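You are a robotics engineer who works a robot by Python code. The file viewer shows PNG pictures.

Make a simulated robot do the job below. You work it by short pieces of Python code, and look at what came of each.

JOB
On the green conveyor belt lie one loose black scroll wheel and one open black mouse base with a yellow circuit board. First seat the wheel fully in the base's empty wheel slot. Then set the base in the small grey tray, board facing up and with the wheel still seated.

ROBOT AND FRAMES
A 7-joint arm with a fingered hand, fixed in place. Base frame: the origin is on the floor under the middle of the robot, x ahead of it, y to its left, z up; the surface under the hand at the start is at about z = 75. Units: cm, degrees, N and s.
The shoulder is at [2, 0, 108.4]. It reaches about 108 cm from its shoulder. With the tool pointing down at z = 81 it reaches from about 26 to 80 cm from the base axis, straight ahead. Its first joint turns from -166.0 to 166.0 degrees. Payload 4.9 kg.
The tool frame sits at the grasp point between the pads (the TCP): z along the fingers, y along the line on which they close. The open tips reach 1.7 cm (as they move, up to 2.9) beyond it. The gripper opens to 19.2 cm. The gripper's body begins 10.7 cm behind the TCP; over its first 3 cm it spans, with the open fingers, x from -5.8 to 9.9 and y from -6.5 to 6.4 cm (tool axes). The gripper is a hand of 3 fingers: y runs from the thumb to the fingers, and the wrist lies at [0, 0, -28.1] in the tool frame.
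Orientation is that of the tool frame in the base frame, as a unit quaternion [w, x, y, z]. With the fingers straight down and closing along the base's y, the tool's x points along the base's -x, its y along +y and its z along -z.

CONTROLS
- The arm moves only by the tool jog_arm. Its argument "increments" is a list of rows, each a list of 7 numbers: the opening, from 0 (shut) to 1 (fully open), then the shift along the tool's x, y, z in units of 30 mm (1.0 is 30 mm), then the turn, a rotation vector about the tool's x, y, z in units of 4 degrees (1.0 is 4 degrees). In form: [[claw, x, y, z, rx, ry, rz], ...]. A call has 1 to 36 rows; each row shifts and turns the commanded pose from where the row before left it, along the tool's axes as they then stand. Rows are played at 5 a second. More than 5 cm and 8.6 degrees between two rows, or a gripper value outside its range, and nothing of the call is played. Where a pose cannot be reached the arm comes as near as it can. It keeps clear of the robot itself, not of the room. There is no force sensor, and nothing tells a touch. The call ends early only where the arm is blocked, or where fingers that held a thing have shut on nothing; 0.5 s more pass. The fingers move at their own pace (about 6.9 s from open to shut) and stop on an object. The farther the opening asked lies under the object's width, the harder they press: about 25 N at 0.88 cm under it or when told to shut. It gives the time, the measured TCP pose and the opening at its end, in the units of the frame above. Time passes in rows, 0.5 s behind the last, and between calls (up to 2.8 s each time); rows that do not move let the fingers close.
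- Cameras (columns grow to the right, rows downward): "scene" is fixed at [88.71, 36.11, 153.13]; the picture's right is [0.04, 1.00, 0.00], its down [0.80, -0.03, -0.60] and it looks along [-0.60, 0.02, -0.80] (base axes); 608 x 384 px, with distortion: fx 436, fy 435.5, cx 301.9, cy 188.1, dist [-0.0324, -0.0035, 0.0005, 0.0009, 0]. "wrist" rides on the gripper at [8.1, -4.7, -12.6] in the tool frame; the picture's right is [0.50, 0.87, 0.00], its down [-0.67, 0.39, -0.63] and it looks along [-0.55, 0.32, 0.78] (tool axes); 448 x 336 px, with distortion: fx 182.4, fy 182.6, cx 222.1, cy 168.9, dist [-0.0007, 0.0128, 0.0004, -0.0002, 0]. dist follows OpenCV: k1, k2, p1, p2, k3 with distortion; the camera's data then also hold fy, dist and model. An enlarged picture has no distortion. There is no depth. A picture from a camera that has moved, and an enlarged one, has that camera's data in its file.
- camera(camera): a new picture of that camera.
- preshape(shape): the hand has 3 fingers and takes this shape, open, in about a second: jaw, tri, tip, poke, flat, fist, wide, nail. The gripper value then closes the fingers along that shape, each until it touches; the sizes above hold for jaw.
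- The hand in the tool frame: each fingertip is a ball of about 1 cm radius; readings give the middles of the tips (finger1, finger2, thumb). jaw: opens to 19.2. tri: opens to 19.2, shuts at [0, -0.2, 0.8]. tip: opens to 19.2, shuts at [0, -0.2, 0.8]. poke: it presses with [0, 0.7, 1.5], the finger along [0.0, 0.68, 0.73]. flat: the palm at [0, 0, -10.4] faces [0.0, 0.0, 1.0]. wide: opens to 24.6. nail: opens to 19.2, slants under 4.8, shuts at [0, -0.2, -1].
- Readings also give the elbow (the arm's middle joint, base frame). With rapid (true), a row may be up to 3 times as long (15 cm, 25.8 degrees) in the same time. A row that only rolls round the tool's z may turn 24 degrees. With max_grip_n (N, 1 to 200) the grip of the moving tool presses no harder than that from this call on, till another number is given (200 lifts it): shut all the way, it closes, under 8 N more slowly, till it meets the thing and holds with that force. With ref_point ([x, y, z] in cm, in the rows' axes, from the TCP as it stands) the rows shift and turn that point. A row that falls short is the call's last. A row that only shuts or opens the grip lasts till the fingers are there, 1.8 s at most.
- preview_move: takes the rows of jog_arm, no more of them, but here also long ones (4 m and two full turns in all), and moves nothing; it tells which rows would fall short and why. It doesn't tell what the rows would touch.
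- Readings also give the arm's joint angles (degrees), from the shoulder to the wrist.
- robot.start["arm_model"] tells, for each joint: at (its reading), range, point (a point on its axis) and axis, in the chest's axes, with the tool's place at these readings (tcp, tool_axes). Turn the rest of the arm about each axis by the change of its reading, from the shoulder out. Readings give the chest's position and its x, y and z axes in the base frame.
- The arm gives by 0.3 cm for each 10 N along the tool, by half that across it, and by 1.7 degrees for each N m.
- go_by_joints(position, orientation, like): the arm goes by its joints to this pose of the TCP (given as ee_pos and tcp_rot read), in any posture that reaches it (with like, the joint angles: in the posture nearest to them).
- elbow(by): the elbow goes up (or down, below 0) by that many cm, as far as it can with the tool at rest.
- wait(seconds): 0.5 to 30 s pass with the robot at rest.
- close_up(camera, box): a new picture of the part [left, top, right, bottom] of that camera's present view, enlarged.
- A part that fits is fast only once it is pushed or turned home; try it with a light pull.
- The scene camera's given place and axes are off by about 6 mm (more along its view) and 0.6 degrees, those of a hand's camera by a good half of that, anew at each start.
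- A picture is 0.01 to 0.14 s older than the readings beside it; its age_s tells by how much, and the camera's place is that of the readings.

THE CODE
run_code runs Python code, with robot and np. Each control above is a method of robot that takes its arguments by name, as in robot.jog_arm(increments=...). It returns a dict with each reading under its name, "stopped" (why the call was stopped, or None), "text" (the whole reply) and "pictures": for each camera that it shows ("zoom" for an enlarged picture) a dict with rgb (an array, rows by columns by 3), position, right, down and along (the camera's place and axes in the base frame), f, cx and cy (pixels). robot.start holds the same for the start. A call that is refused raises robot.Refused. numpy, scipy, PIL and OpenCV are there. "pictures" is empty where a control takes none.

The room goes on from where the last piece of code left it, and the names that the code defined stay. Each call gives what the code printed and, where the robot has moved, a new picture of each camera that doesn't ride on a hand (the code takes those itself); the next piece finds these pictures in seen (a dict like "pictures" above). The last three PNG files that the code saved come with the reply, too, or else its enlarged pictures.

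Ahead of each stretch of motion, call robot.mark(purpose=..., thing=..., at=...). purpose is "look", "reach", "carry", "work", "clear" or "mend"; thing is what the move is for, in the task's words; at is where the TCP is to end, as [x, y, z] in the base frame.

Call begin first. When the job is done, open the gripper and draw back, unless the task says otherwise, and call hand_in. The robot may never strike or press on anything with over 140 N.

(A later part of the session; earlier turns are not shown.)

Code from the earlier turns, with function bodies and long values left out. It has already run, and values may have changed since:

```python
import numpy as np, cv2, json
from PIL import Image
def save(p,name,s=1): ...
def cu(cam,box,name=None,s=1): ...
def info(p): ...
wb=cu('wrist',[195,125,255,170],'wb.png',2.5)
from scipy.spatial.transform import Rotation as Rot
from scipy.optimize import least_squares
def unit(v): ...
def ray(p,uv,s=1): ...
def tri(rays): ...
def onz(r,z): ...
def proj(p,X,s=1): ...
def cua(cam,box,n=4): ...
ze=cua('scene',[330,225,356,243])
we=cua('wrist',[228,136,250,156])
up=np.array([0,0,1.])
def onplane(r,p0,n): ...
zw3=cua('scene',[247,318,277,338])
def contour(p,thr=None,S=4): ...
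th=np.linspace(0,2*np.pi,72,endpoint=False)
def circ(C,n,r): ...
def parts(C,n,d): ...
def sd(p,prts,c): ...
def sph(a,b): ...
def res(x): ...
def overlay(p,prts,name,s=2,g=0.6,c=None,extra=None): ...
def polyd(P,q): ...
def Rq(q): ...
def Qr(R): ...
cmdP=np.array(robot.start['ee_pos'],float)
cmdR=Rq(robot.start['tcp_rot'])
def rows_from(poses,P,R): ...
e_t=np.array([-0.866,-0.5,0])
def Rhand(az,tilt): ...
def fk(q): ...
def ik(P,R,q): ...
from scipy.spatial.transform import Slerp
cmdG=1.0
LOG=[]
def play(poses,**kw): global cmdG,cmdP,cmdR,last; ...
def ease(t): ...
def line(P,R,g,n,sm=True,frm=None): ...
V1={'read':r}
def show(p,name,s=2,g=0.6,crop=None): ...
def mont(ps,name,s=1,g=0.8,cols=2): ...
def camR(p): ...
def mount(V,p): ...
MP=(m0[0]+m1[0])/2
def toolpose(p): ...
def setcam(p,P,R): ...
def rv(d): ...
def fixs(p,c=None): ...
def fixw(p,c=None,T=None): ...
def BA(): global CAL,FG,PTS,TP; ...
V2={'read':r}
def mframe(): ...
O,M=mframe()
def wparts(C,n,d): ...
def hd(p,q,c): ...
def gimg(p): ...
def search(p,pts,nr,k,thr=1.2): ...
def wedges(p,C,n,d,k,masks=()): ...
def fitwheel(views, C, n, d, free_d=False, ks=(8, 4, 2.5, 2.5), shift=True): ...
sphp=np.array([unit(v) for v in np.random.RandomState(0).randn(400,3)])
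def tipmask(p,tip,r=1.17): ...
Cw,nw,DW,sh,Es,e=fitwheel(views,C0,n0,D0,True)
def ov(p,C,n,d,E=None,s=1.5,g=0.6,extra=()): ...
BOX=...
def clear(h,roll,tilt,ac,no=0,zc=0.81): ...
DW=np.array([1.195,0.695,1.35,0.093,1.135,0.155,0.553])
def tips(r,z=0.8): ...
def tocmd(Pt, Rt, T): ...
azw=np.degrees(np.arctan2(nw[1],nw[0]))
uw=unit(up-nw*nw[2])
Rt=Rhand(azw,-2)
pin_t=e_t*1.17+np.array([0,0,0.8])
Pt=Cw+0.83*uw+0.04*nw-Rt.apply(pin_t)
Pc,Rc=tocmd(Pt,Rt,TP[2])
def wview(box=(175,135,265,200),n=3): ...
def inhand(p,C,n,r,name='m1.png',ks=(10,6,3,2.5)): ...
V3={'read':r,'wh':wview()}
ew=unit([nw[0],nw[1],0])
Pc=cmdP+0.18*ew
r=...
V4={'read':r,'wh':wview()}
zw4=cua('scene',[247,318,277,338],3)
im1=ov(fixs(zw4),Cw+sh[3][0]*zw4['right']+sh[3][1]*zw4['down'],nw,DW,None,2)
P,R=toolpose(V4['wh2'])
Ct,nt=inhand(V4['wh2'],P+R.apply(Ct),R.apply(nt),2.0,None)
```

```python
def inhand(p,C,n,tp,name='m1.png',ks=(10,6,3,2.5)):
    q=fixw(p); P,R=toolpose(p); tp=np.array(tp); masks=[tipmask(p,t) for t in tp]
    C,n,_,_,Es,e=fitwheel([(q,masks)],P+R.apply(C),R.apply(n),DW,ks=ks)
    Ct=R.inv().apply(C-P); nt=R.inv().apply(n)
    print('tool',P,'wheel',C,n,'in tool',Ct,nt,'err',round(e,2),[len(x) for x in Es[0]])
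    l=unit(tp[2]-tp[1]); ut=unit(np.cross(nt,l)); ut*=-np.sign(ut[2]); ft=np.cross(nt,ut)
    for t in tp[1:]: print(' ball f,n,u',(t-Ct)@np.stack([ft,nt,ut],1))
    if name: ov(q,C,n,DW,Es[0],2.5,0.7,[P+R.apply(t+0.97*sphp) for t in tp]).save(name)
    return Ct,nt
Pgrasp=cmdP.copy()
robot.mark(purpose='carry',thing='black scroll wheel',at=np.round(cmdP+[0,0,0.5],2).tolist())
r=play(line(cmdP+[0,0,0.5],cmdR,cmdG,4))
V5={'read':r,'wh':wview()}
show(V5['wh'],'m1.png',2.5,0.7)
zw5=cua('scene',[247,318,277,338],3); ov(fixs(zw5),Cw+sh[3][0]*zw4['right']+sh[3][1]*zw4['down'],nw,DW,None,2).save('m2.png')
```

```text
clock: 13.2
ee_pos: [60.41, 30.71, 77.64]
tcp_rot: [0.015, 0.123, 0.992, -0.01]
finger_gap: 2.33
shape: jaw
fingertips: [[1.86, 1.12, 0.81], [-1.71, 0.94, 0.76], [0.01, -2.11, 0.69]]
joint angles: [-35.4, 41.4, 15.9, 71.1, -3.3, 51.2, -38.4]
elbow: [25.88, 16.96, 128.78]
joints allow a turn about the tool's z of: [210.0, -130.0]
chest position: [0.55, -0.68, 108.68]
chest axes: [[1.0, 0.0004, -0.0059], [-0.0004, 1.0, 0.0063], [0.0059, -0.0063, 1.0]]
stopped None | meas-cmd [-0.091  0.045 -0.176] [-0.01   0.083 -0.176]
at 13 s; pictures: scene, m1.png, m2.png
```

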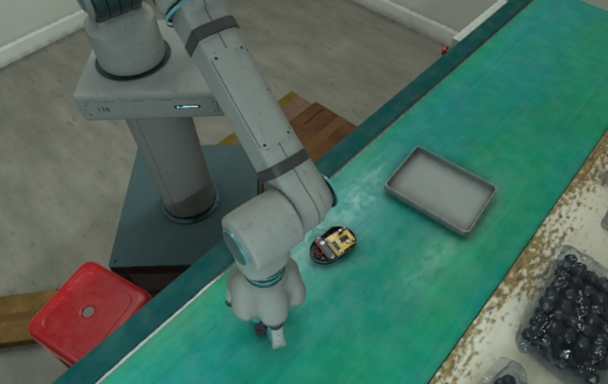

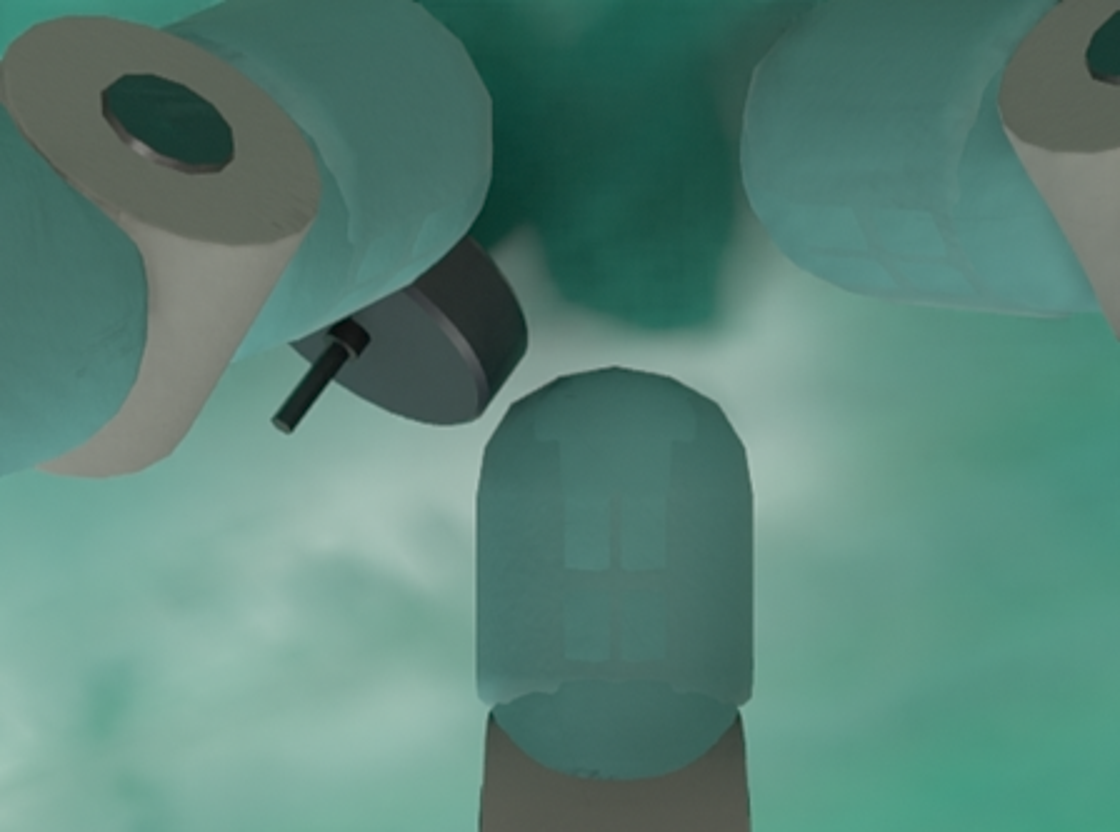

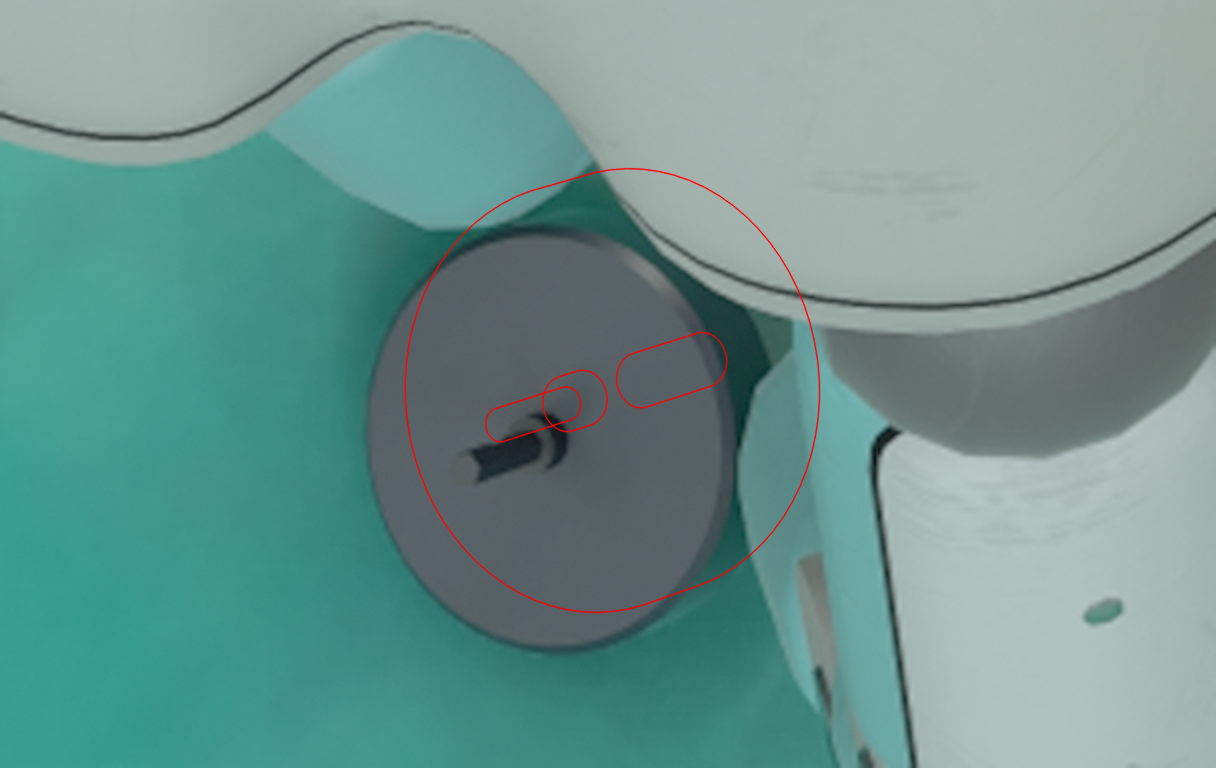

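```python
Ct,nt=inhand(V5['wh'],Ct+np.array([-0.08,-0.05,0.45]),nt,tips(2.12),None,ks=(14,8,4,2.5,2.5))
def scenefit(p,C,n,masks=(),ks=(12,8,4,2.5)):
    q=fixs(p); C2,n2,_,_,Es,e=fitwheel([(q,list(masks))],C,n,DW,ks=ks); return C2,n2,Es[0],e
# world shift from the scene camera (tip pixel)
t0=onz(ray(fixs(zw3),(503,421),2),77.05); t1=onz(ray(fixs(zw5),(465,466),2),77.05); print('shift',t1-t0)
Cw2=Cw+t1-t0
P,R=toolpose(V5['wh']); print('tool from wheel',Cw2-R.apply(Ct),'cmd',cmdP)
ut=unit(np.cross(nt,[0.5,-0.866,0])); ut*=-np.sign(ut[2])
want=e_t*1.22+np.array([0,0,0.8])-0.62*ut+0.02*nt
print('want',want,'move',cmdR.apply(Ct-want))
Pc=cmdP+cmdR.apply(Ct-want)
robot.mark(purpose='mend',thing='black scroll wheel',at=np.round(Pc,2).tolist())
r=play([(0.15,cmdP,cmdR),(0.18,cmdP+0.1*(Pc-cmdP),cmdR),(0.19,cmdP+0.35*(Pc-cmdP),cmdR),(0.19,cmdP+0.7*(Pc-cmdP),cmdR),(0.19,Pc,cmdR),(0.19,Pc,cmdR)])
V6={'read':r,'wh':wview()}
Ct,nt=inhand(V6['wh'],want,nt,tips(2.8))
```

```text
tool [60.386 30.703 77.701] wheel [61.944 29.159 75.944] [ 0.433 -0.382  0.817] in tool [-1.828 -1.084  1.84 ] [-0.54  -0.279 -0.794] err 0.08 [39, 25, 0, 6]
 ball f,n,u [-1.856  0.231  1.477]
 ball f,n,u [1.815 0.128 1.477]
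shift [ 0.252 -0.209 -0.   ]
tool from wheel [60.297 30.872 77.71 ] cmd [60.501 30.665 77.816]
want [-1.494 -0.862  1.161] move [ 0.29  -0.312 -0.664]
clock: 15.0
ee_pos: [60.49, 30.46, 77.08]
tcp_rot: [0.015, 0.123, 0.992, -0.01]
finger_gap: 3.68
shape: jaw
fingertips: [[2.39, 1.39, 0.86], [-2.35, 1.42, 0.77], [-0.05, -2.73, 0.75]]
joint angles: [-35.1, 42.0, 16.0, 70.7, -3.3, 50.8, -38.7]
elbow: [26.4, 17.06, 128.16]
joints allow a turn about the tool's z of: [210.0, -130.0]
chest position: [0.55, -0.69, 108.68]
chest axes: [[1.0, 0.0004, -0.0059], [-0.0004, 1.0, 0.0063], [0.0059, -0.0063, 1.0]]
stopped None | meas-cmd [-0.301  0.107 -0.072] [-0.01   0.083 -0.176]
tool [60.564 30.423 77.115] wheel [61.929 29.148 75.967] [ 0.428 -0.385  0.818] in tool [-1.598 -0.879  1.218] [-0.536 -0.284 -0.795] err 0.2 [68, 27, 12, 14]
 ball f,n,u [-2.385  0.129  0.59 ]
 ball f,n,u [2.464 0.021 0.59 ]
at 15 s; pictures: scene, m1.png
```

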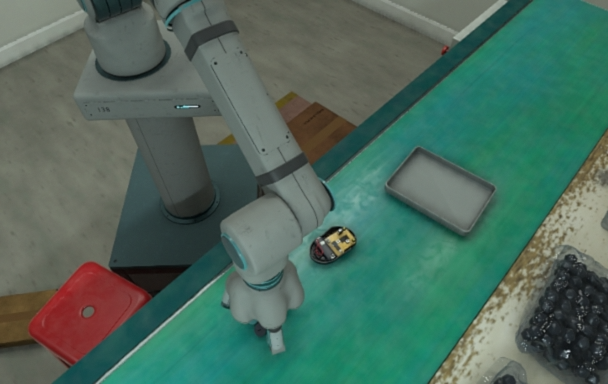

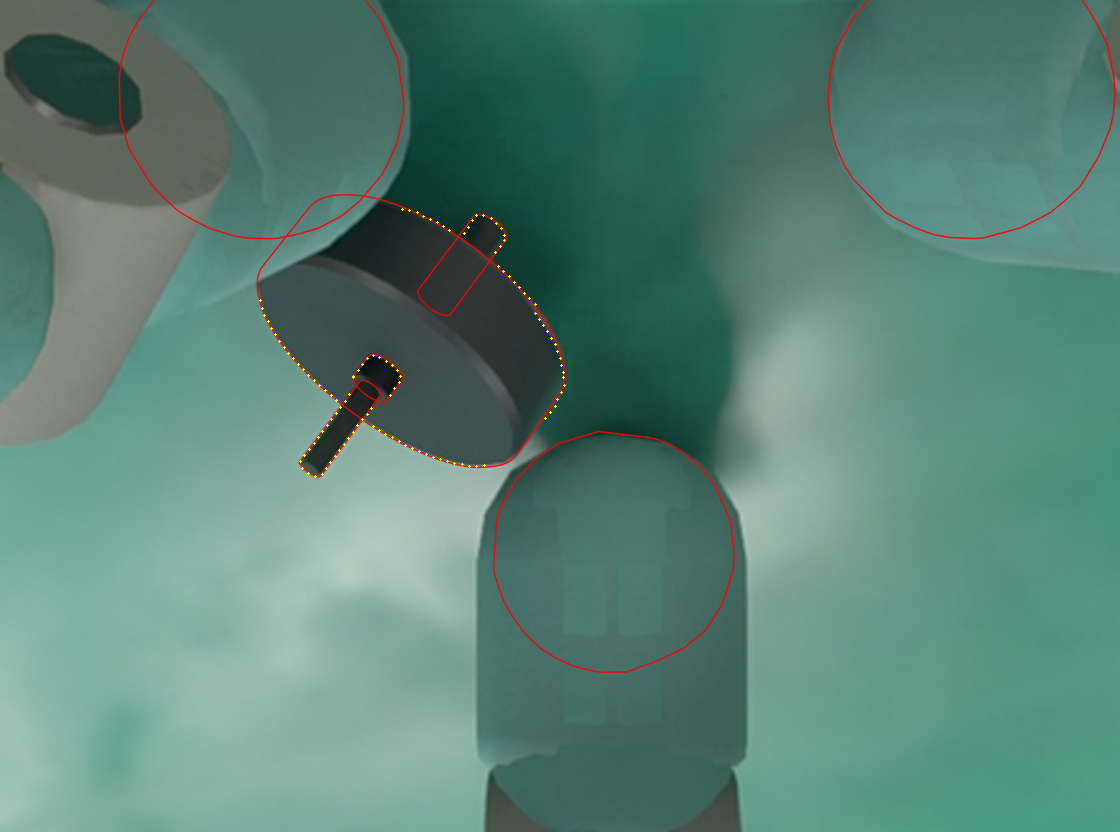

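```python
Pc=cmdP+0.12*ew
robot.mark(purpose='reach',thing='black scroll wheel',at=np.round(Pc,2).tolist())
r=play([(0.18,Pc,cmdR),(0.168,Pc,cmdR),(0.135,Pc,cmdR),(0.135,Pc,cmdR)],max_grip_n=1.5)
V7={'read':r,'wh':wview()}
Ct,nt=inhand(V7['wh'],Ct,nt,tips(2.4))
```

```text
clock: 16.3
ee_pos: [60.64, 30.33, 76.99]
tcp_rot: [0.015, 0.123, 0.992, -0.01]
finger_gap: 2.85
shape: jaw
fingertips: [[2.04, 1.13, 0.72], [-2.02, 1.16, 0.69], [-0.05, -2.26, 0.71]]
joint angles: [-34.9, 42.2, 16.0, 70.6, -3.3, 50.9, -38.9]
elbow: [26.24, 16.92, 127.75]
joints allow a turn about the tool's z of: [210.0, -130.0]
chest position: [0.55, -0.69, 108.68]
chest axes: [[1.0, 0.0004, -0.0059], [-0.0004, 1.0, 0.0063], [0.0059, -0.0063, 1.0]]
stopped None | meas-cmd [-0.238  0.06  -0.162] [-0.01   0.083 -0.176]
tool [60.811 30.444 77.083] wheel [60.03  28.956 78.466] [ 0.58  -0.351  0.735] in tool [ 0.352 -1.658 -1.366] [-0.671 -0.212 -0.711] err 0.36 [36, 32, 10, 10]
 ball f,n,u [-3.812 -0.516 -1.991]
 ball f,n,u [ 0.297 -1.145 -1.991]
at 16 s; pictures: scene, m1.png
```

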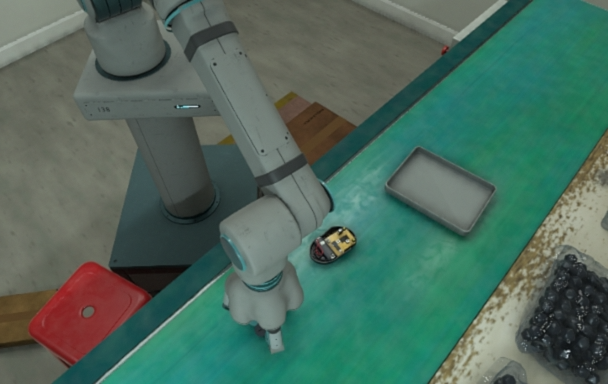

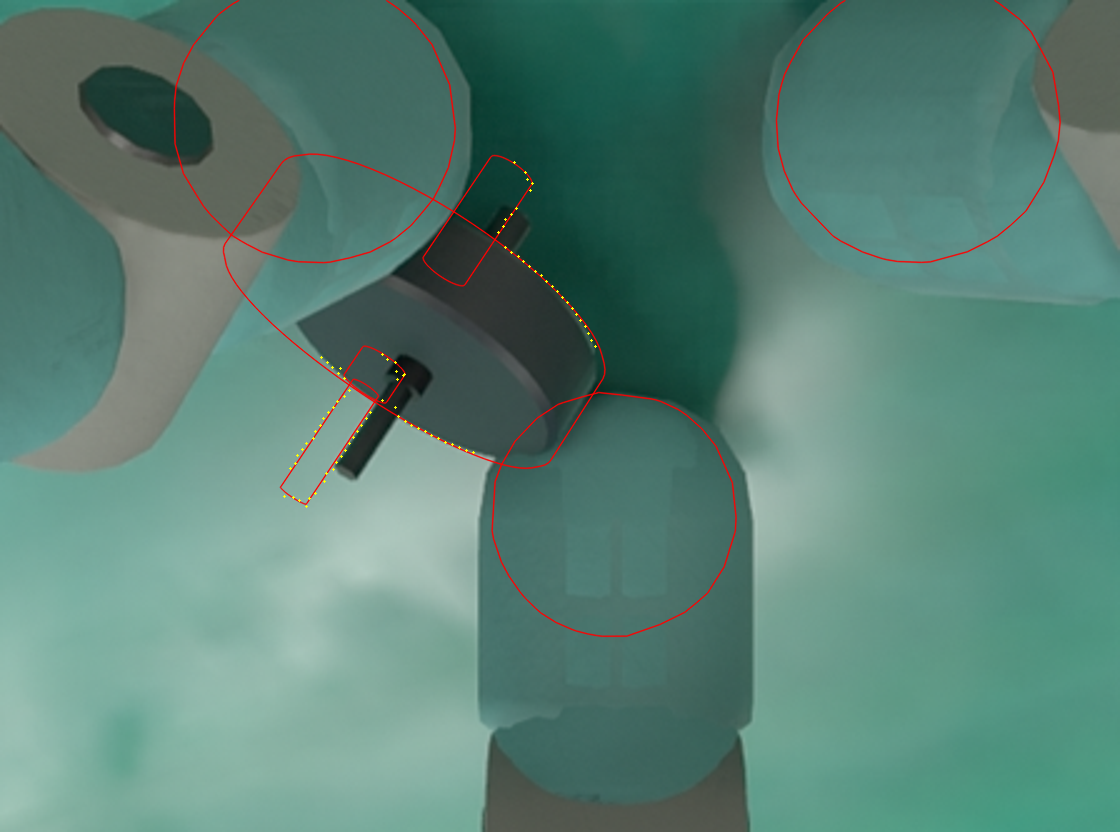

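```python
def seed(p,C,n,tipuv,thickuv=None,s=2.5,hub=None):
    q=fixw(p); P,R=toolpose(p)
    def f(x):
        c=P+R.apply(x[:3]); nn=R.apply(unit(x[3:])); o=[proj(q,c+DW[2]*nn,s)[0]-tipuv,(x[:3]-C)*3,(x[3:]-n)*10]
        if thickuv is not None:o.append(proj(q,c-DW[4]*nn,s)[0]-thickuv)
        if hub is not None:o.append(proj(q,c+DW[6]*nn,s)[0]-hub)
        return np.concatenate(o)
    x=least_squares(f,np.r_[C,n]).x; return x[:3],unit(x[3:])
Ct,nt=seed(V7['wh'],np.array([-1.4,-0.8,1.2]),np.array([-0.536,-0.284,-0.795]),(344,470),(513,221))
Ct,nt=inhand(V7['wh'],Ct,nt,tips(2.32,0.71),'m0.png',ks=(4,3,2.5,2.5))
Pgrasp=cmdP.copy()
robot.mark(purpose='carry',thing='black scroll wheel',at=np.round(cmdP+[0,0,0.5],2).tolist())
r=play(line(cmdP+[0,0,0.5],cmdR,cmdG,3))
V8={'read':r,'wh':wview()}
show(V8['wh'],'m2.png',2.5,0.7)
Ct8,nt8=inhand(V8['wh'],Ct,nt,tips(2.32,0.71),None,ks=(6,4,2.5,2.5))
```

```text
tool [60.811 30.444 77.083] wheel [61.984 29.37  76.055] [ 0.467 -0.344  0.814] in tool [-1.365 -0.738  1.086] [-0.563 -0.234 -0.793] err 0.03 [40, 28, 14, 15]
 ball f,n,u [-1.955  0.217  0.539]
 ball f,n,u [ 2.051 -0.1    0.539]
clock: 17.4
ee_pos: [60.69, 30.31, 77.46]
tcp_rot: [0.015, 0.123, 0.992, -0.01]
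finger_gap: 2.85
shape: jaw
fingertips: [[2.04, 1.13, 0.72], [-2.02, 1.16, 0.69], [-0.05, -2.26, 0.71]]
joint angles: [-34.9, 41.7, 15.8, 70.7, -3.3, 51.3, -38.9]
elbow: [26.42, 16.88, 128.31]
joints allow a turn about the tool's z of: [210.0, -130.0]
chest position: [0.55, -0.69, 108.68]
chest axes: [[1.0, 0.0004, -0.0059], [-0.0004, 1.0, 0.0063], [0.0059, -0.0063, 1.0]]
stopped None | meas-cmd [-0.188  0.04  -0.192] [-0.01   0.083 -0.176]
tool [60.9   30.229 77.507] wheel [62.134 29.186 76.399] [ 0.476 -0.338  0.812] in tool [-1.415 -0.689  1.168] [-0.57  -0.226 -0.79 ] err 0.02 [39, 28, 14, 14]
 ball f,n,u [-1.881  0.284  0.604]
 ball f,n,u [ 2.121 -0.078  0.604]
at 17 s; pictures: scene, m0.png, m2.png
```

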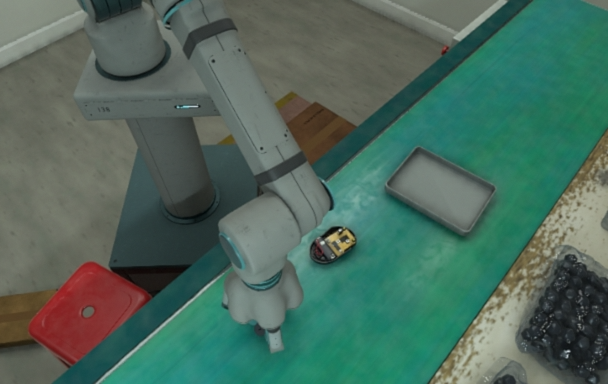

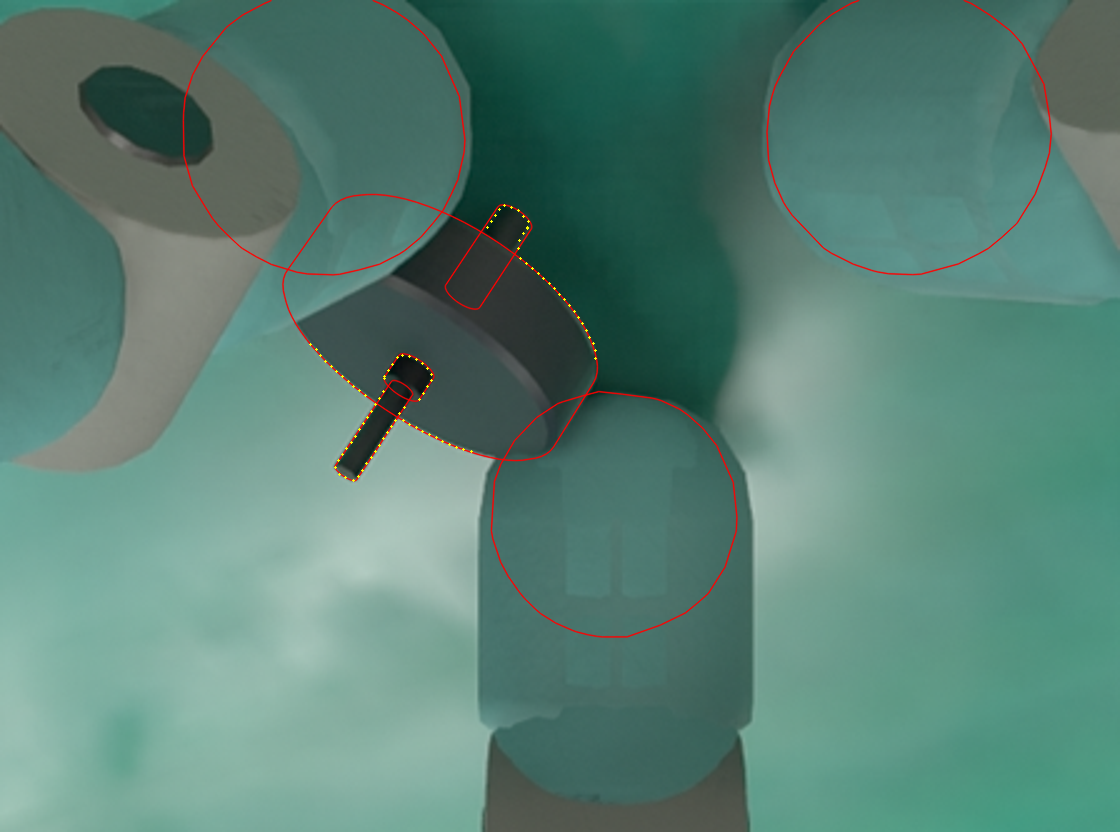

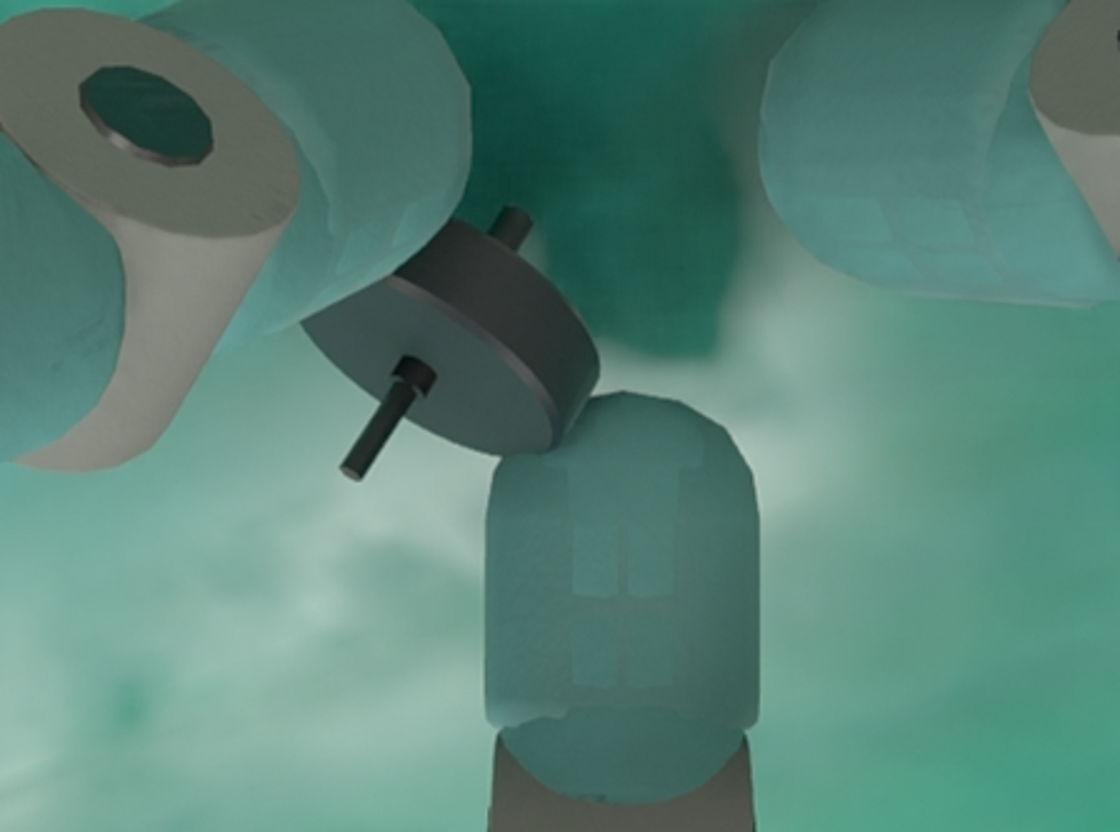

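```python
r=robot.wait(seconds=2); print(r['text'])
V9={'read':r,'wh':wview()}
show(V9['wh'],'m2.png',2.5,0.7)
Ct9,nt9=inhand(V9['wh'],Ct8,nt8,tips(2.32,0.71),None,ks=(6,4,2.5,2.5))
def tpx(p,C,n):
    q=fixw(p);P,R=toolpose(p); return proj(q,P+R.apply([C,C+DW[2]*n,C-DW[4]*n]),2.5).ravel()
print(tpx(V7['wh'],Ct,nt));print(tpx(V8['wh'],Ct8,nt8));print(tpx(V9['wh'],Ct9,nt9))
```

```text
clock: 19.4
ee_pos: [60.69, 30.31, 77.46]
tcp_rot: [0.015, 0.123, 0.992, -0.01]
finger_gap: 2.83
shape: jaw
fingertips: [[2.04, 1.13, 0.72], [-2.02, 1.16, 0.69], [-0.05, -2.26, 0.71]]
joint angles: [-34.9, 41.7, 15.8, 70.7, -3.3, 51.3, -38.9]
elbow: [26.23, 17.12, 128.21]
chest position: [0.55, -0.69, 108.68]
chest axes: [[1.0, 0.0004, -0.0059], [-0.0004, 1.0, 0.0063], [0.0059, -0.0063, 1.0]]
tool [60.901 30.239 77.508] wheel [62.133 29.172 76.405] [ 0.474 -0.343  0.811] in tool [-1.418 -0.712  1.163] [-0.569 -0.232 -0.789] err 0.03 [40, 28, 14, 14]
 ball f,n,u [-1.902  0.26   0.612]
 ball f,n,u [ 2.102 -0.078  0.612]
[439.159 330.689 345.358 472.513 513.83  217.786]
[442.391 331.351 350.081 473.449 515.999 218.041]
[439.449 330.851 346.121 472.342 513.846 218.06 ]
at 19 s; pictures: scene, m2.png
```

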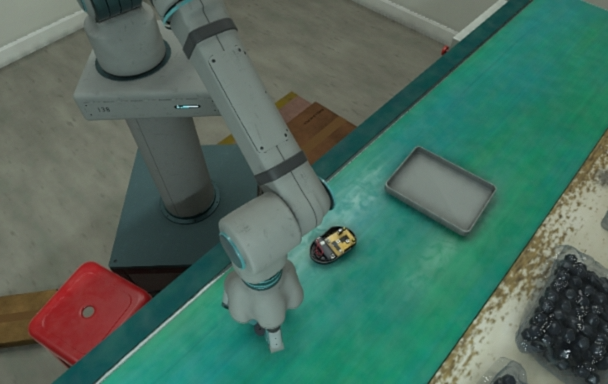

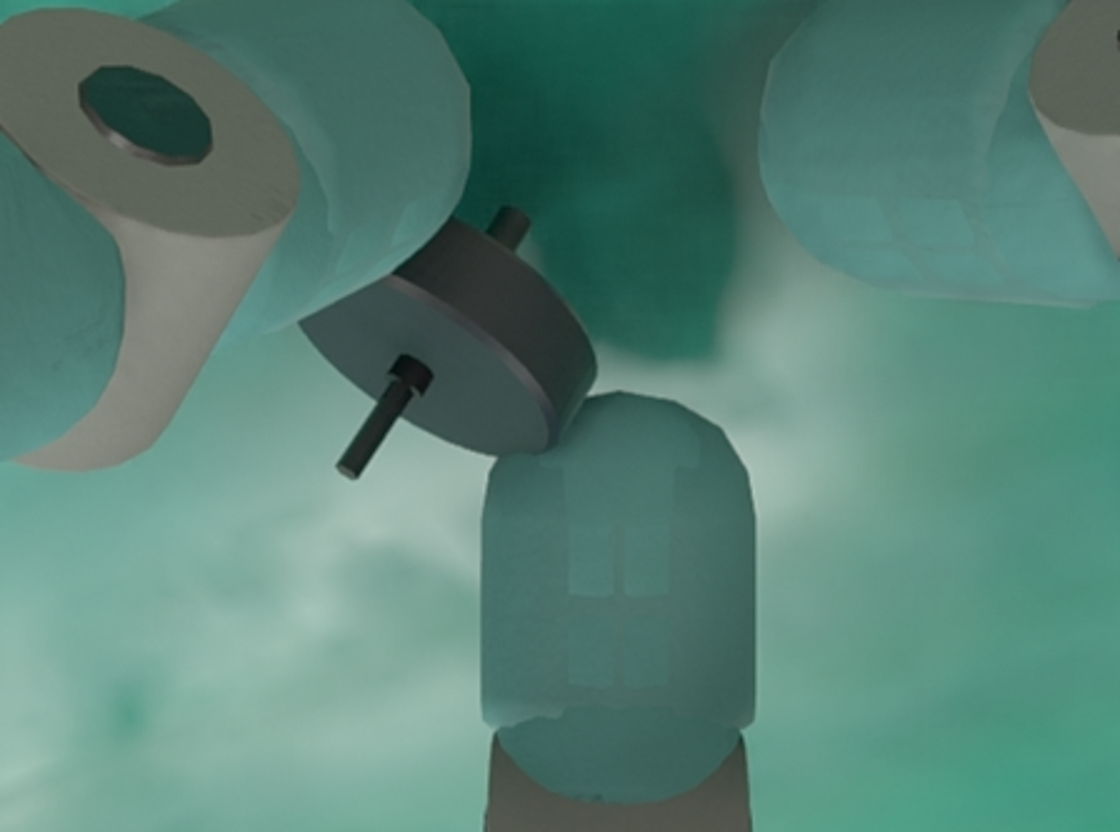

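```python
V9['th']=cua('wrist',[110,115,220,185],2); V9['f1']=cua('wrist',[230,115,340,185],2)
mont([V9['th'],V9['f1']],'m1.png',1.5)
qs=fixs(V2['sm'])
for nme,uv,aa in [('battcorner',(918,445),-2.45),('battcorner',(918,445),-2.3),('plate',(872,465),-2.45),('padcorner',(865,432),-2.3)]:
    print(nme,(onplane(ray(qs,uv,2),O+aa*M[:,1],M[:,1])-O)@M)
for uv in [(590,42),(935,458)]: print('board rear',(onz(ray(qs,uv,2),O[2])-O)@M)
for z in (0.3,0.6,1.05): print('batt edge',z,(onz(ray(qs,(745,240),2),O[2]+z)-O)@M,(onz(ray(fixw(V1['m'],T=TP[1]),(226,400),2),O[2]+z)-O)@M,(onz(ray(fixw(wb,T=TP[0]),(504,430),2.5),O[2]+z)-O)@M)
zm=cua('scene',[306,222,362,268],4)
im=np.array(show(zm,None,2.2,0.55)).copy(); q=fixs(zm)
import itertools
def drawbox(im,q,lo,hi,s,col=(255,0,0),OM=None):
    o,m=OM if OM else (O,M)
    c=np.array(list(itertools.product(*zip(lo,hi)))); uv=proj(q,o+c@m.T,s)
    for i in range(8):
        for j in range(i):
            if bin(i^j).count('1')==1: cv2.line(im,tuple((uv[i]*16).astype(int).tolist()),tuple((uv[j]*16).astype(int).tolist()),col,1,cv2.LINE_AA,4)
for k,(lo,hi) in BOX.items(): drawbox(im,q,lo,hi,2.2)
Image.fromarray(im).save('m2.png')
im=np.array(show(V1['m'],None,2.5,0.55)).copy(); q=fixw(V1['m'],T=TP[1])
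for k,(lo,hi) in BOX.items(): drawbox(im,q,lo,hi,2.5)
Image.fromarray(im).save('m3.png')
```

```text
battcorner [-3.731 -2.45   0.682]
battcorner [-3.585 -2.3    0.294]
plate [-4.186 -2.45   0.847]
padcorner [-4.159 -2.3    1.116]
board rear [-3.437  2.132  0.   ]
board rear [-3.436 -2.35   0.   ]
batt edge 0.3 [-3.608 -0.114  0.3  ] [-3.59   0.894  0.3  ] [-3.613 -0.045  0.3  ]
batt edge 0.6 [-3.721 -0.238  0.6  ] [-3.68   1.017  0.6  ] [-3.602  0.149  0.6  ]
batt edge 1.05 [-3.89  -0.425  1.05 ] [-3.816  1.203  1.05 ] [-3.585  0.439  1.05 ]
at 19 s; pictures: m1.png, m2.png, m3.png
```

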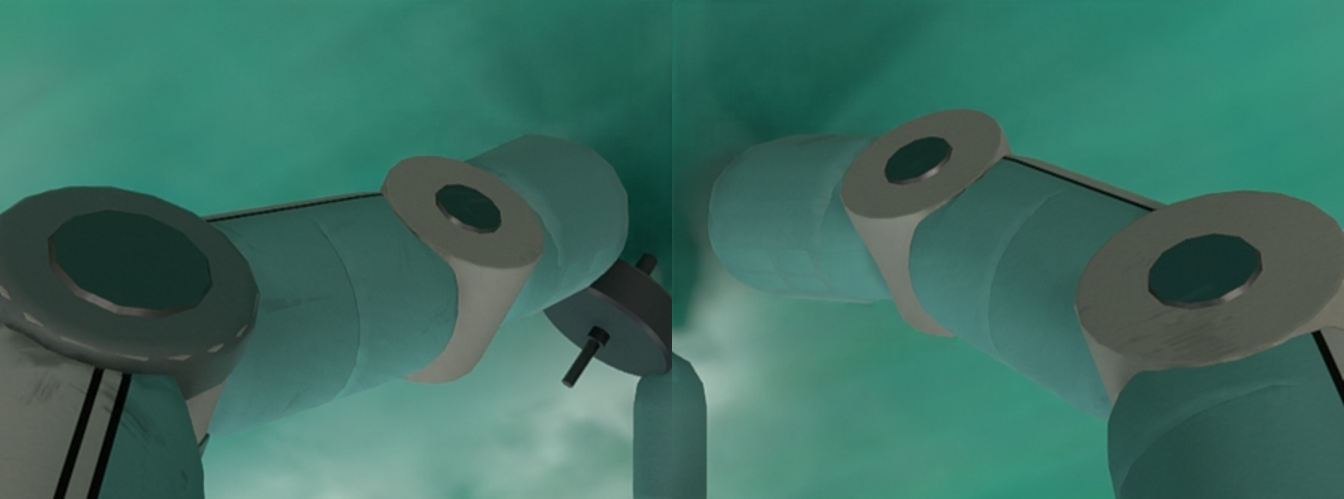

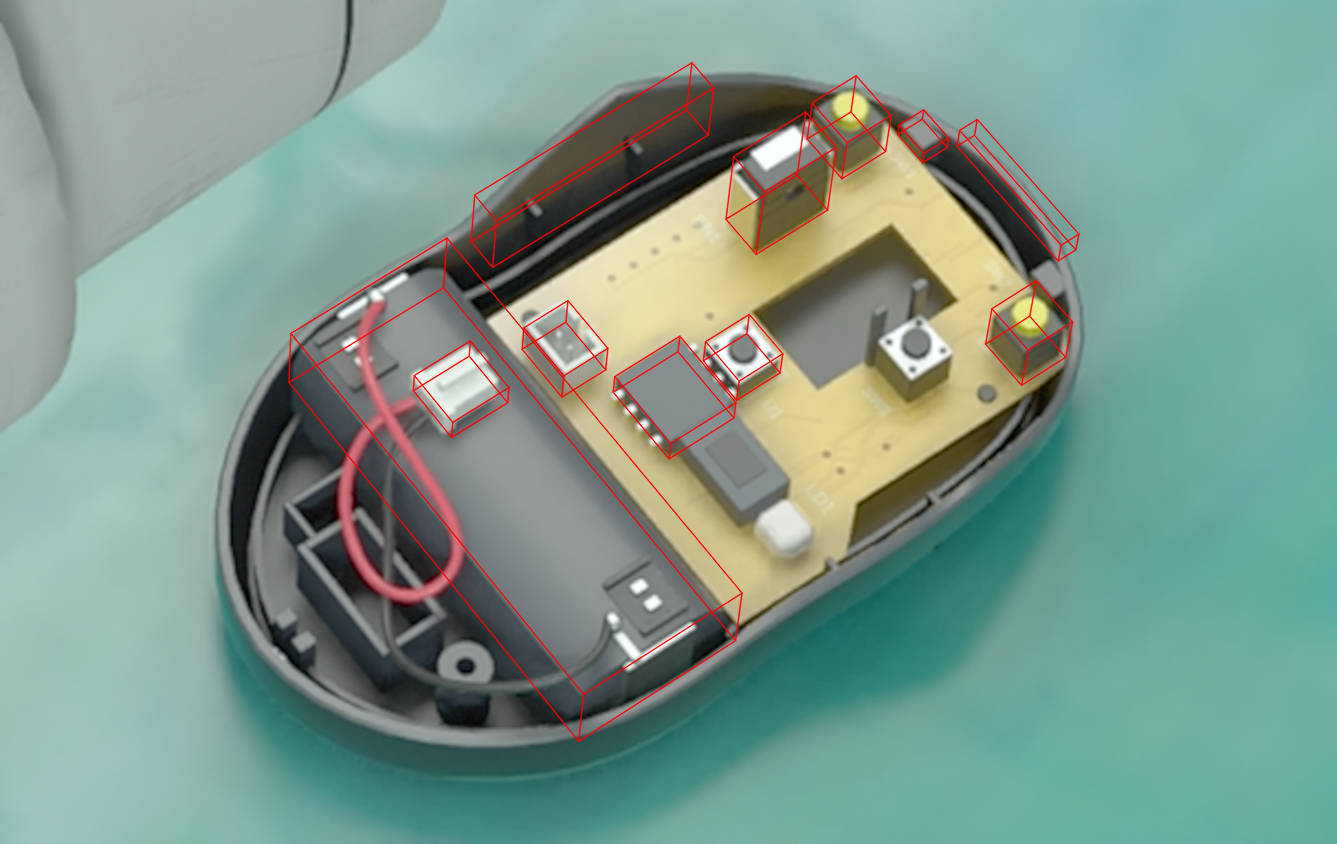

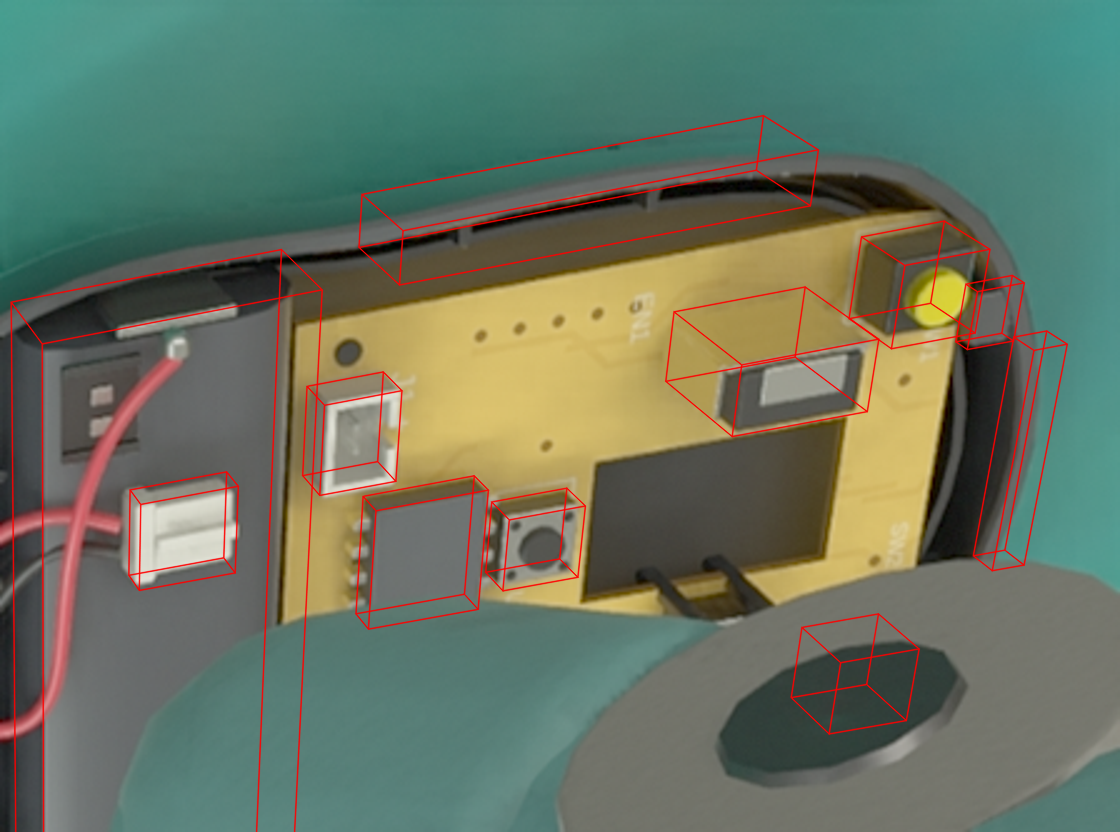

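```python
qa=fixw(we,T=TP[0]); qb=fixw(V1['m'],T=TP[1]); qc=fixs(ze)
for z in (0,0.1,0.2,0.3):
    print(z,[np.round((onz(ray(q,uv,s),O[2]+z)-O)@M,2)[:2] for q,uv,s in [(qa,(937,400),2.5),(qa,(925,320),2.5),(qb,(1031,440),2.5),(qb,(1038,380),2.5),(qc,(920,305),2),(qc,(870,258),2)]])
def pinpos(p,uv,s,ang,side,l):
    P,R=toolpose(p); o,d=ray(fixw(p),uv,s); o=R.inv().apply(o-P); d=R.inv().apply(d); a=np.radians(ang); lat=np.array([-np.sin(a),np.cos(a),0])
    return onplane((o,d),side*l*lat,lat)-side*l*lat
thd=pinpos(V9['th'],(470,207),1.5,-90,1,1.073); thm=pinpos(V9['th'],(130,260),1.5,-90,1,1.312)
f1d=pinpos(V9['f1'],(246,159),1.5,30,-1,1.073); f1m=pinpos(V9['f1'],(532,269),1.5,30,-1,1.124); print(thd,thm,f1d,f1m)
tp=tips(2.33,0.72); mir=np.array([-1,1,1])
CHN=[np.array([np.r_[tp[2],1.08],np.r_[thd,1.15],np.r_[thm,1.3]]),np.array([np.r_[tp[1],1.08],np.r_[f1d*mir,1.15],np.r_[f1m*mir,1.3]])]
BOX['front']=([2.2,-0.8,-0.5],[2.45,1.0,0.13]); BOX['wall']=([-3,2.7,0],[0,3.4,0.8]); BOX['batt']=([-5.7,-2.5,0],[-3.6,2.7,1.02])
def Rins(nt,roll,pitch=0,yaw=0):
    # tool -> mouse frame
    l=np.array([0.5,-0.866,0]); ft=unit(l-nt*(l@nt)); W=np.stack([ft,nt,np.cross(ft,nt)],1)
    return Rot.from_euler('z',yaw,degrees=True)*Rot.from_euler('x',pitch,degrees=True)*Rot.from_euler('y',roll,degrees=True)*Rot.from_matrix(W.T)
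def clear2(Ct,Rm,c):
    out={}
    for ch in CHN:
        S=np.vstack([np.linspace(ch[0],ch[1],12),np.linspace(ch[1],ch[2],12)]); P=Rm.apply(S[:,:3]-Ct)+c
        for k,(lo,hi) in BOX.items(): out[k]=min(out.get(k,9),(np.linalg.norm(P-np.clip(P,lo,hi),axis=1)-S[:,3]).min())
    return {k:round(float(v),2) for k,v in sorted(out.items(),key=lambda a:a[1])[:5]}
Ct=np.array([-1.385,-0.725,1.115]); nt=unit(nt9)
for roll in (3,5,7,9):
    Rm=Rins(nt,roll); print(roll,clear2(Ct,Rm,[0,-0.22,0.81]),clear2(Ct,Rm,[0,0.15,0.81]))
Rm=Rins(nt,6)
for ch in CHN: print(Rm.apply(ch[:,:3]-Ct)+[0,-0.2,0.81])
print('back dir',Rm.apply([0,0,-1]),'cam',Rm.apply(MP-Ct), 'body low',min(Rm.apply(np.array([6.5*np.cos(a),6.5*np.sin(a),-10.7])-Ct)[2] for a in th)+0.81+0.83)
```

```text
0 [array([2.46, 0.17]), array([2.37, 0.71]), array([2.5 , 0.11]), array([2.46, 0.61]), array([2.58, 0.31]), array([2.53, 0.79])]
0.1 [array([2.44, 0.23]), array([2.35, 0.77]), array([2.44, 0.16]), array([2.41, 0.65]), array([2.53, 0.27]), array([2.48, 0.75])]
0.2 [array([2.43, 0.29]), array([2.34, 0.83]), array([2.39, 0.2 ]), array([2.35, 0.69]), array([2.49, 0.22]), array([2.44, 0.7 ])]
0.3 [array([2.42, 0.36]), array([2.33, 0.89]), array([2.34, 0.24]), array([2.3 , 0.73]), array([2.44, 0.18]), array([2.39, 0.66])]
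[ 0.    -3.676 -1.657] [ 0.    -6.276 -4.982] [ 3.767  2.175 -1.157] [ 5.341  3.084 -4.803]
3 {'batt': -0.26, 'mid': -0.03, 'chip': 0.05, 'front': 0.05, 'plug': 0.06} {'batt': -0.26, 'mid': -0.03, 'wall': -0.01, 'chip': 0.05, 'front': 0.05}
5 {'batt': -0.14, 'front': -0.03, 'mid': 0.04, 'sw2': 0.05, 'chip': 0.11} {'batt': -0.14, 'front': -0.03, 'mid': 0.04, 'wall': 0.09, 'chip': 0.11}
7 {'front': -0.1, 'batt': -0.02, 'sw2': 0.03, 'mid': 0.1, 'chip': 0.18} {'front': -0.1, 'batt': -0.02, 'mid': 0.1, 'tabL': 0.15, 'chip': 0.18}
9 {'front': -0.17, 'sw2': 0.01, 'batt': 0.1, 'mid': 0.16, 'chip': 0.25} {'front': -0.17, 'tabL': 0.09, 'batt': 0.1, 'mid': 0.16, 'chip': 0.25}
[[ 2.128 -0.305  1.145]
 [ 3.571  1.882  1.918]
 [ 6.193  5.107  2.649]]
[[-1.872  0.034  1.565]
 [-3.393  2.277  2.075]
 [-4.508  5.839  3.708]]
back dir [0.13  0.789 0.601] cam [10.149  6.284 12.32 ] body low 4.774890669143798
at 19 s; pictures: none, as the robot has not moved
```

```python
ROLL=6.5
def target(c,Ct,nt,roll=None,pitch=0,yaw=0):
    R=Rot.from_matrix(M)*Rins(nt,ROLL if roll is None else roll,pitch,yaw); return O+M@np.array(c)-R.apply(Ct),R
Pt,Rt=target([0,-0.05,2.5],Ct,nt); print(Pt)
OFF=np.array([-0.15,0.03,-0.15])
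def carry(N,pw=1.0):
    W0=cmdP+cmdR.apply(Ct); W1=Pt-OFF+Rt.apply(Ct); out=[]
    b=Rt.apply([0,0,-1]); sw=Rot.from_rotvec(unit(np.cross(up,b))*np.arccos(b[2])); tw=sw.inv()*Rt; loc=(tw.inv()*Rt).as_rotvec(); sl=Slerp([0,1],Rot.concatenate([cmdR,tw])); s2=Slerp([0,1],Rot.concatenate([cmdR,Rt]))
    for t in np.linspace(0,1,N+1)[1:]:
        s=ease(t); B=[W0,W0+[0,0,8],W1+[0,0,7],W1]
        W=(1-s)**3*B[0]+3*s*(1-s)**2*B[1]+3*s*s*(1-s)*B[2]+s**3*B[3]
        k=ease(np.clip((t-0.04)/0.92,0,1))
        R=sl(k)*Rot.from_rotvec(loc*(1-(1-k)**pw)) if pw else s2(k)
        out.append((cmdG,W-R.apply(Ct),R))
    return out
def ik6(P,R,q):
    q=np.array(q,float); idx=[0,1,3,4,5,6]
    for it in range(30):
        p,r=fk(q); e=np.r_[P-p,30*(R*r.inv()).as_rotvec()]
        if np.linalg.norm(e)<1e-3:break
        J=np.zeros((6,6))
        for k,i in enumerate(idx):
            d=q.copy();d[i]+=0.01;p2,r2=fk(d);J[:,k]=np.r_[p2-p,30*(r2*r.inv()).as_rotvec()]/0.01
        q[idx]+=np.linalg.pinv(J)@e
    return q
for pw in (0,1.0,1.4):
    ps=carry(36,pw); q=last['joint angles']; Q=[]
    for g,p,r_ in ps: q=ik6(p,r_,q); Q.append(q)
    Q=np.array(Q); rows=np.array(rows_from(ps,cmdP,cmdR))
    print(pw,'end',Q[-1],'minJ6',Q[:,5].min(),'maxstep',np.abs(np.diff(Q,axis=0)).max(0),'row',3*np.linalg.norm(rows[:,1:4],axis=1).max(),4*np.linalg.norm(rows[:,4:],axis=1).max())
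    print(' wrist-corner',min(np.linalg.norm(w-np.minimum(w,[17.7,23.3,91])) for w in [p+r_.apply([0,0,-28.1]) for g,p,r_ in ps]))
    print(robot.preview_move(increments=rows.tolist())['text'])
```

```text
[43.706 45.985 80.234]
0 end [ 3188.01    873.928    15.8   -4432.087 -5963.595  -794.264 -5143.012] minJ6 -811.9166703919552 maxstep [5012.881 1728.307    0.    4544.701 5311.697  483.676 9807.684] row 1.464522668558468 5.171945035212088
 wrist-corner 16.11014567532982
would fall short: row 28, 30, 32 (row 28: joint 3, 7 at its end (1 is at the shoulder); short by 0.6 cm and 3.0 degrees; another posture of the arm reaches the last pose)
fingertips at the last pose, as now bent (base frame): [[45.3, 47.1, 81.6], [44.6, 44.1, 79.2], [42.7, 47.6, 78.7]]
1.0 end [-64.056  27.409  15.8   106.935  66.634 -34.755  17.147] minJ6 -34.755131853154666 maxstep [2.986 2.133 0.    3.589 4.946 6.041 5.72 ] row 1.4451766176401495 5.3363952798420415
 wrist-corner 16.110145675329814
every row is in reach
fingertips at the last pose, as now bent (base frame): [[45.3, 47.1, 81.6], [44.6, 44.0, 79.2], [42.7, 47.6, 78.7]]
1.4 end [ -53.246   25.939   15.8    122.424  218.55    39.989 -140.281] minJ6 10.944208239298897 maxstep [ 2.842  2.232  0.     4.806 32.705  4.985 30.759] row 1.4543656227793484 5.430402919469695
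 wrist-corner 15.846644388575344
every row is in reach
fingertips at the last pose, as now bent (base frame): [[45.3, 47.2, 81.6], [44.6, 44.1, 79.2], [42.7, 47.6, 78.7]]
at 19 s; pictures: scene
```

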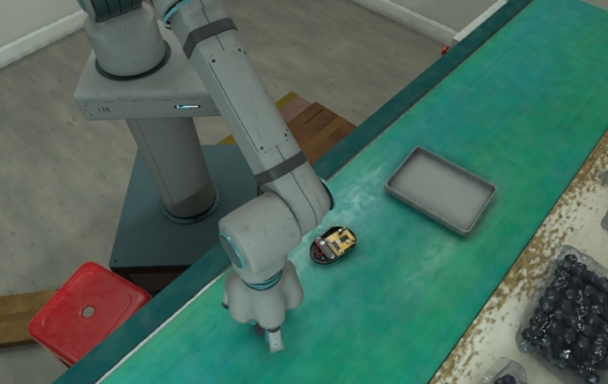

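```python
ps=carry(36,1.0); q=last['joint angles']
for i,(g,p,r_) in enumerate(ps):
    q=ik6(p,r_,q)
for d in ([0,-0.2,-0.8],[0,-0.2,-1.7],[0,0.2,-1.7]): print(ik6(ps[-1][1]+M@d,ps[-1][2],q))
pv=robot.preview_move(increments=rows_from(ps[1::2]+[(cmdG,ps[-1][1]+M@np.array([0,0.2,-1.7]),ps[-1][2])],cmdP,cmdR)); print(pv['text'])
assert 'every row' in pv['text']
robot.mark(purpose='carry',thing='black scroll wheel',at=np.round(Pt,2).tolist())
r=play(ps)
V10={'read':r,'wh':wview()}
V10['w']=robot.camera(camera='wrist')['pictures']['wrist']; save(V10['w'],'w.png',2)
V10['m']=cua('wrist',[150,130,270,220],3); show(V10['m'],'m1.png',2.5,0.7)
V10['s']=cua('scene',[322,215,362,250],3); show(V10['s'],'m2.png',2,0.6)
```

```text
[-64.063  28.786  15.8   106.317  65.647 -35.066  18.359]
[-64.228  30.186  15.8   105.947  64.52  -35.571  19.917]
[-64.526  29.928  15.8   106.575  64.403 -35.857  20.386]
every row is in reach
fingertips at the last pose, as now bent (base frame): [[45.1, 47.0, 79.9], [44.4, 44.0, 77.4], [42.5, 47.5, 77.0]]
clock: 26.6
ee_pos: [43.66, 45.97, 80.31]
tcp_rot: [0.06, 0.768, 0.457, 0.444]
finger_gap: 2.83
shape: jaw
fingertips: [[2.04, 1.13, 0.72], [-2.02, 1.16, 0.69], [-0.05, -2.26, 0.71]]
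joint angles: [-64.5, 30.3, 12.0, 108.7, 66.2, -35.6, 17.7]
elbow: [12.18, 21.91, 134.94]
joints allow a turn about the tool's z of: [160.0, -190.0]
chest position: [0.12, -0.11, 108.63]
chest axes: [[1.0, 0.0004, -0.001], [-0.0004, 1.0, 0.001], [0.001, -0.001, 1.0]]
stopped None | meas-cmd [-0.196  0.015 -0.074] [-0.225 -0.183  0.119]
at 27 s; pictures: scene, w.png, m1.png, m2.png
```

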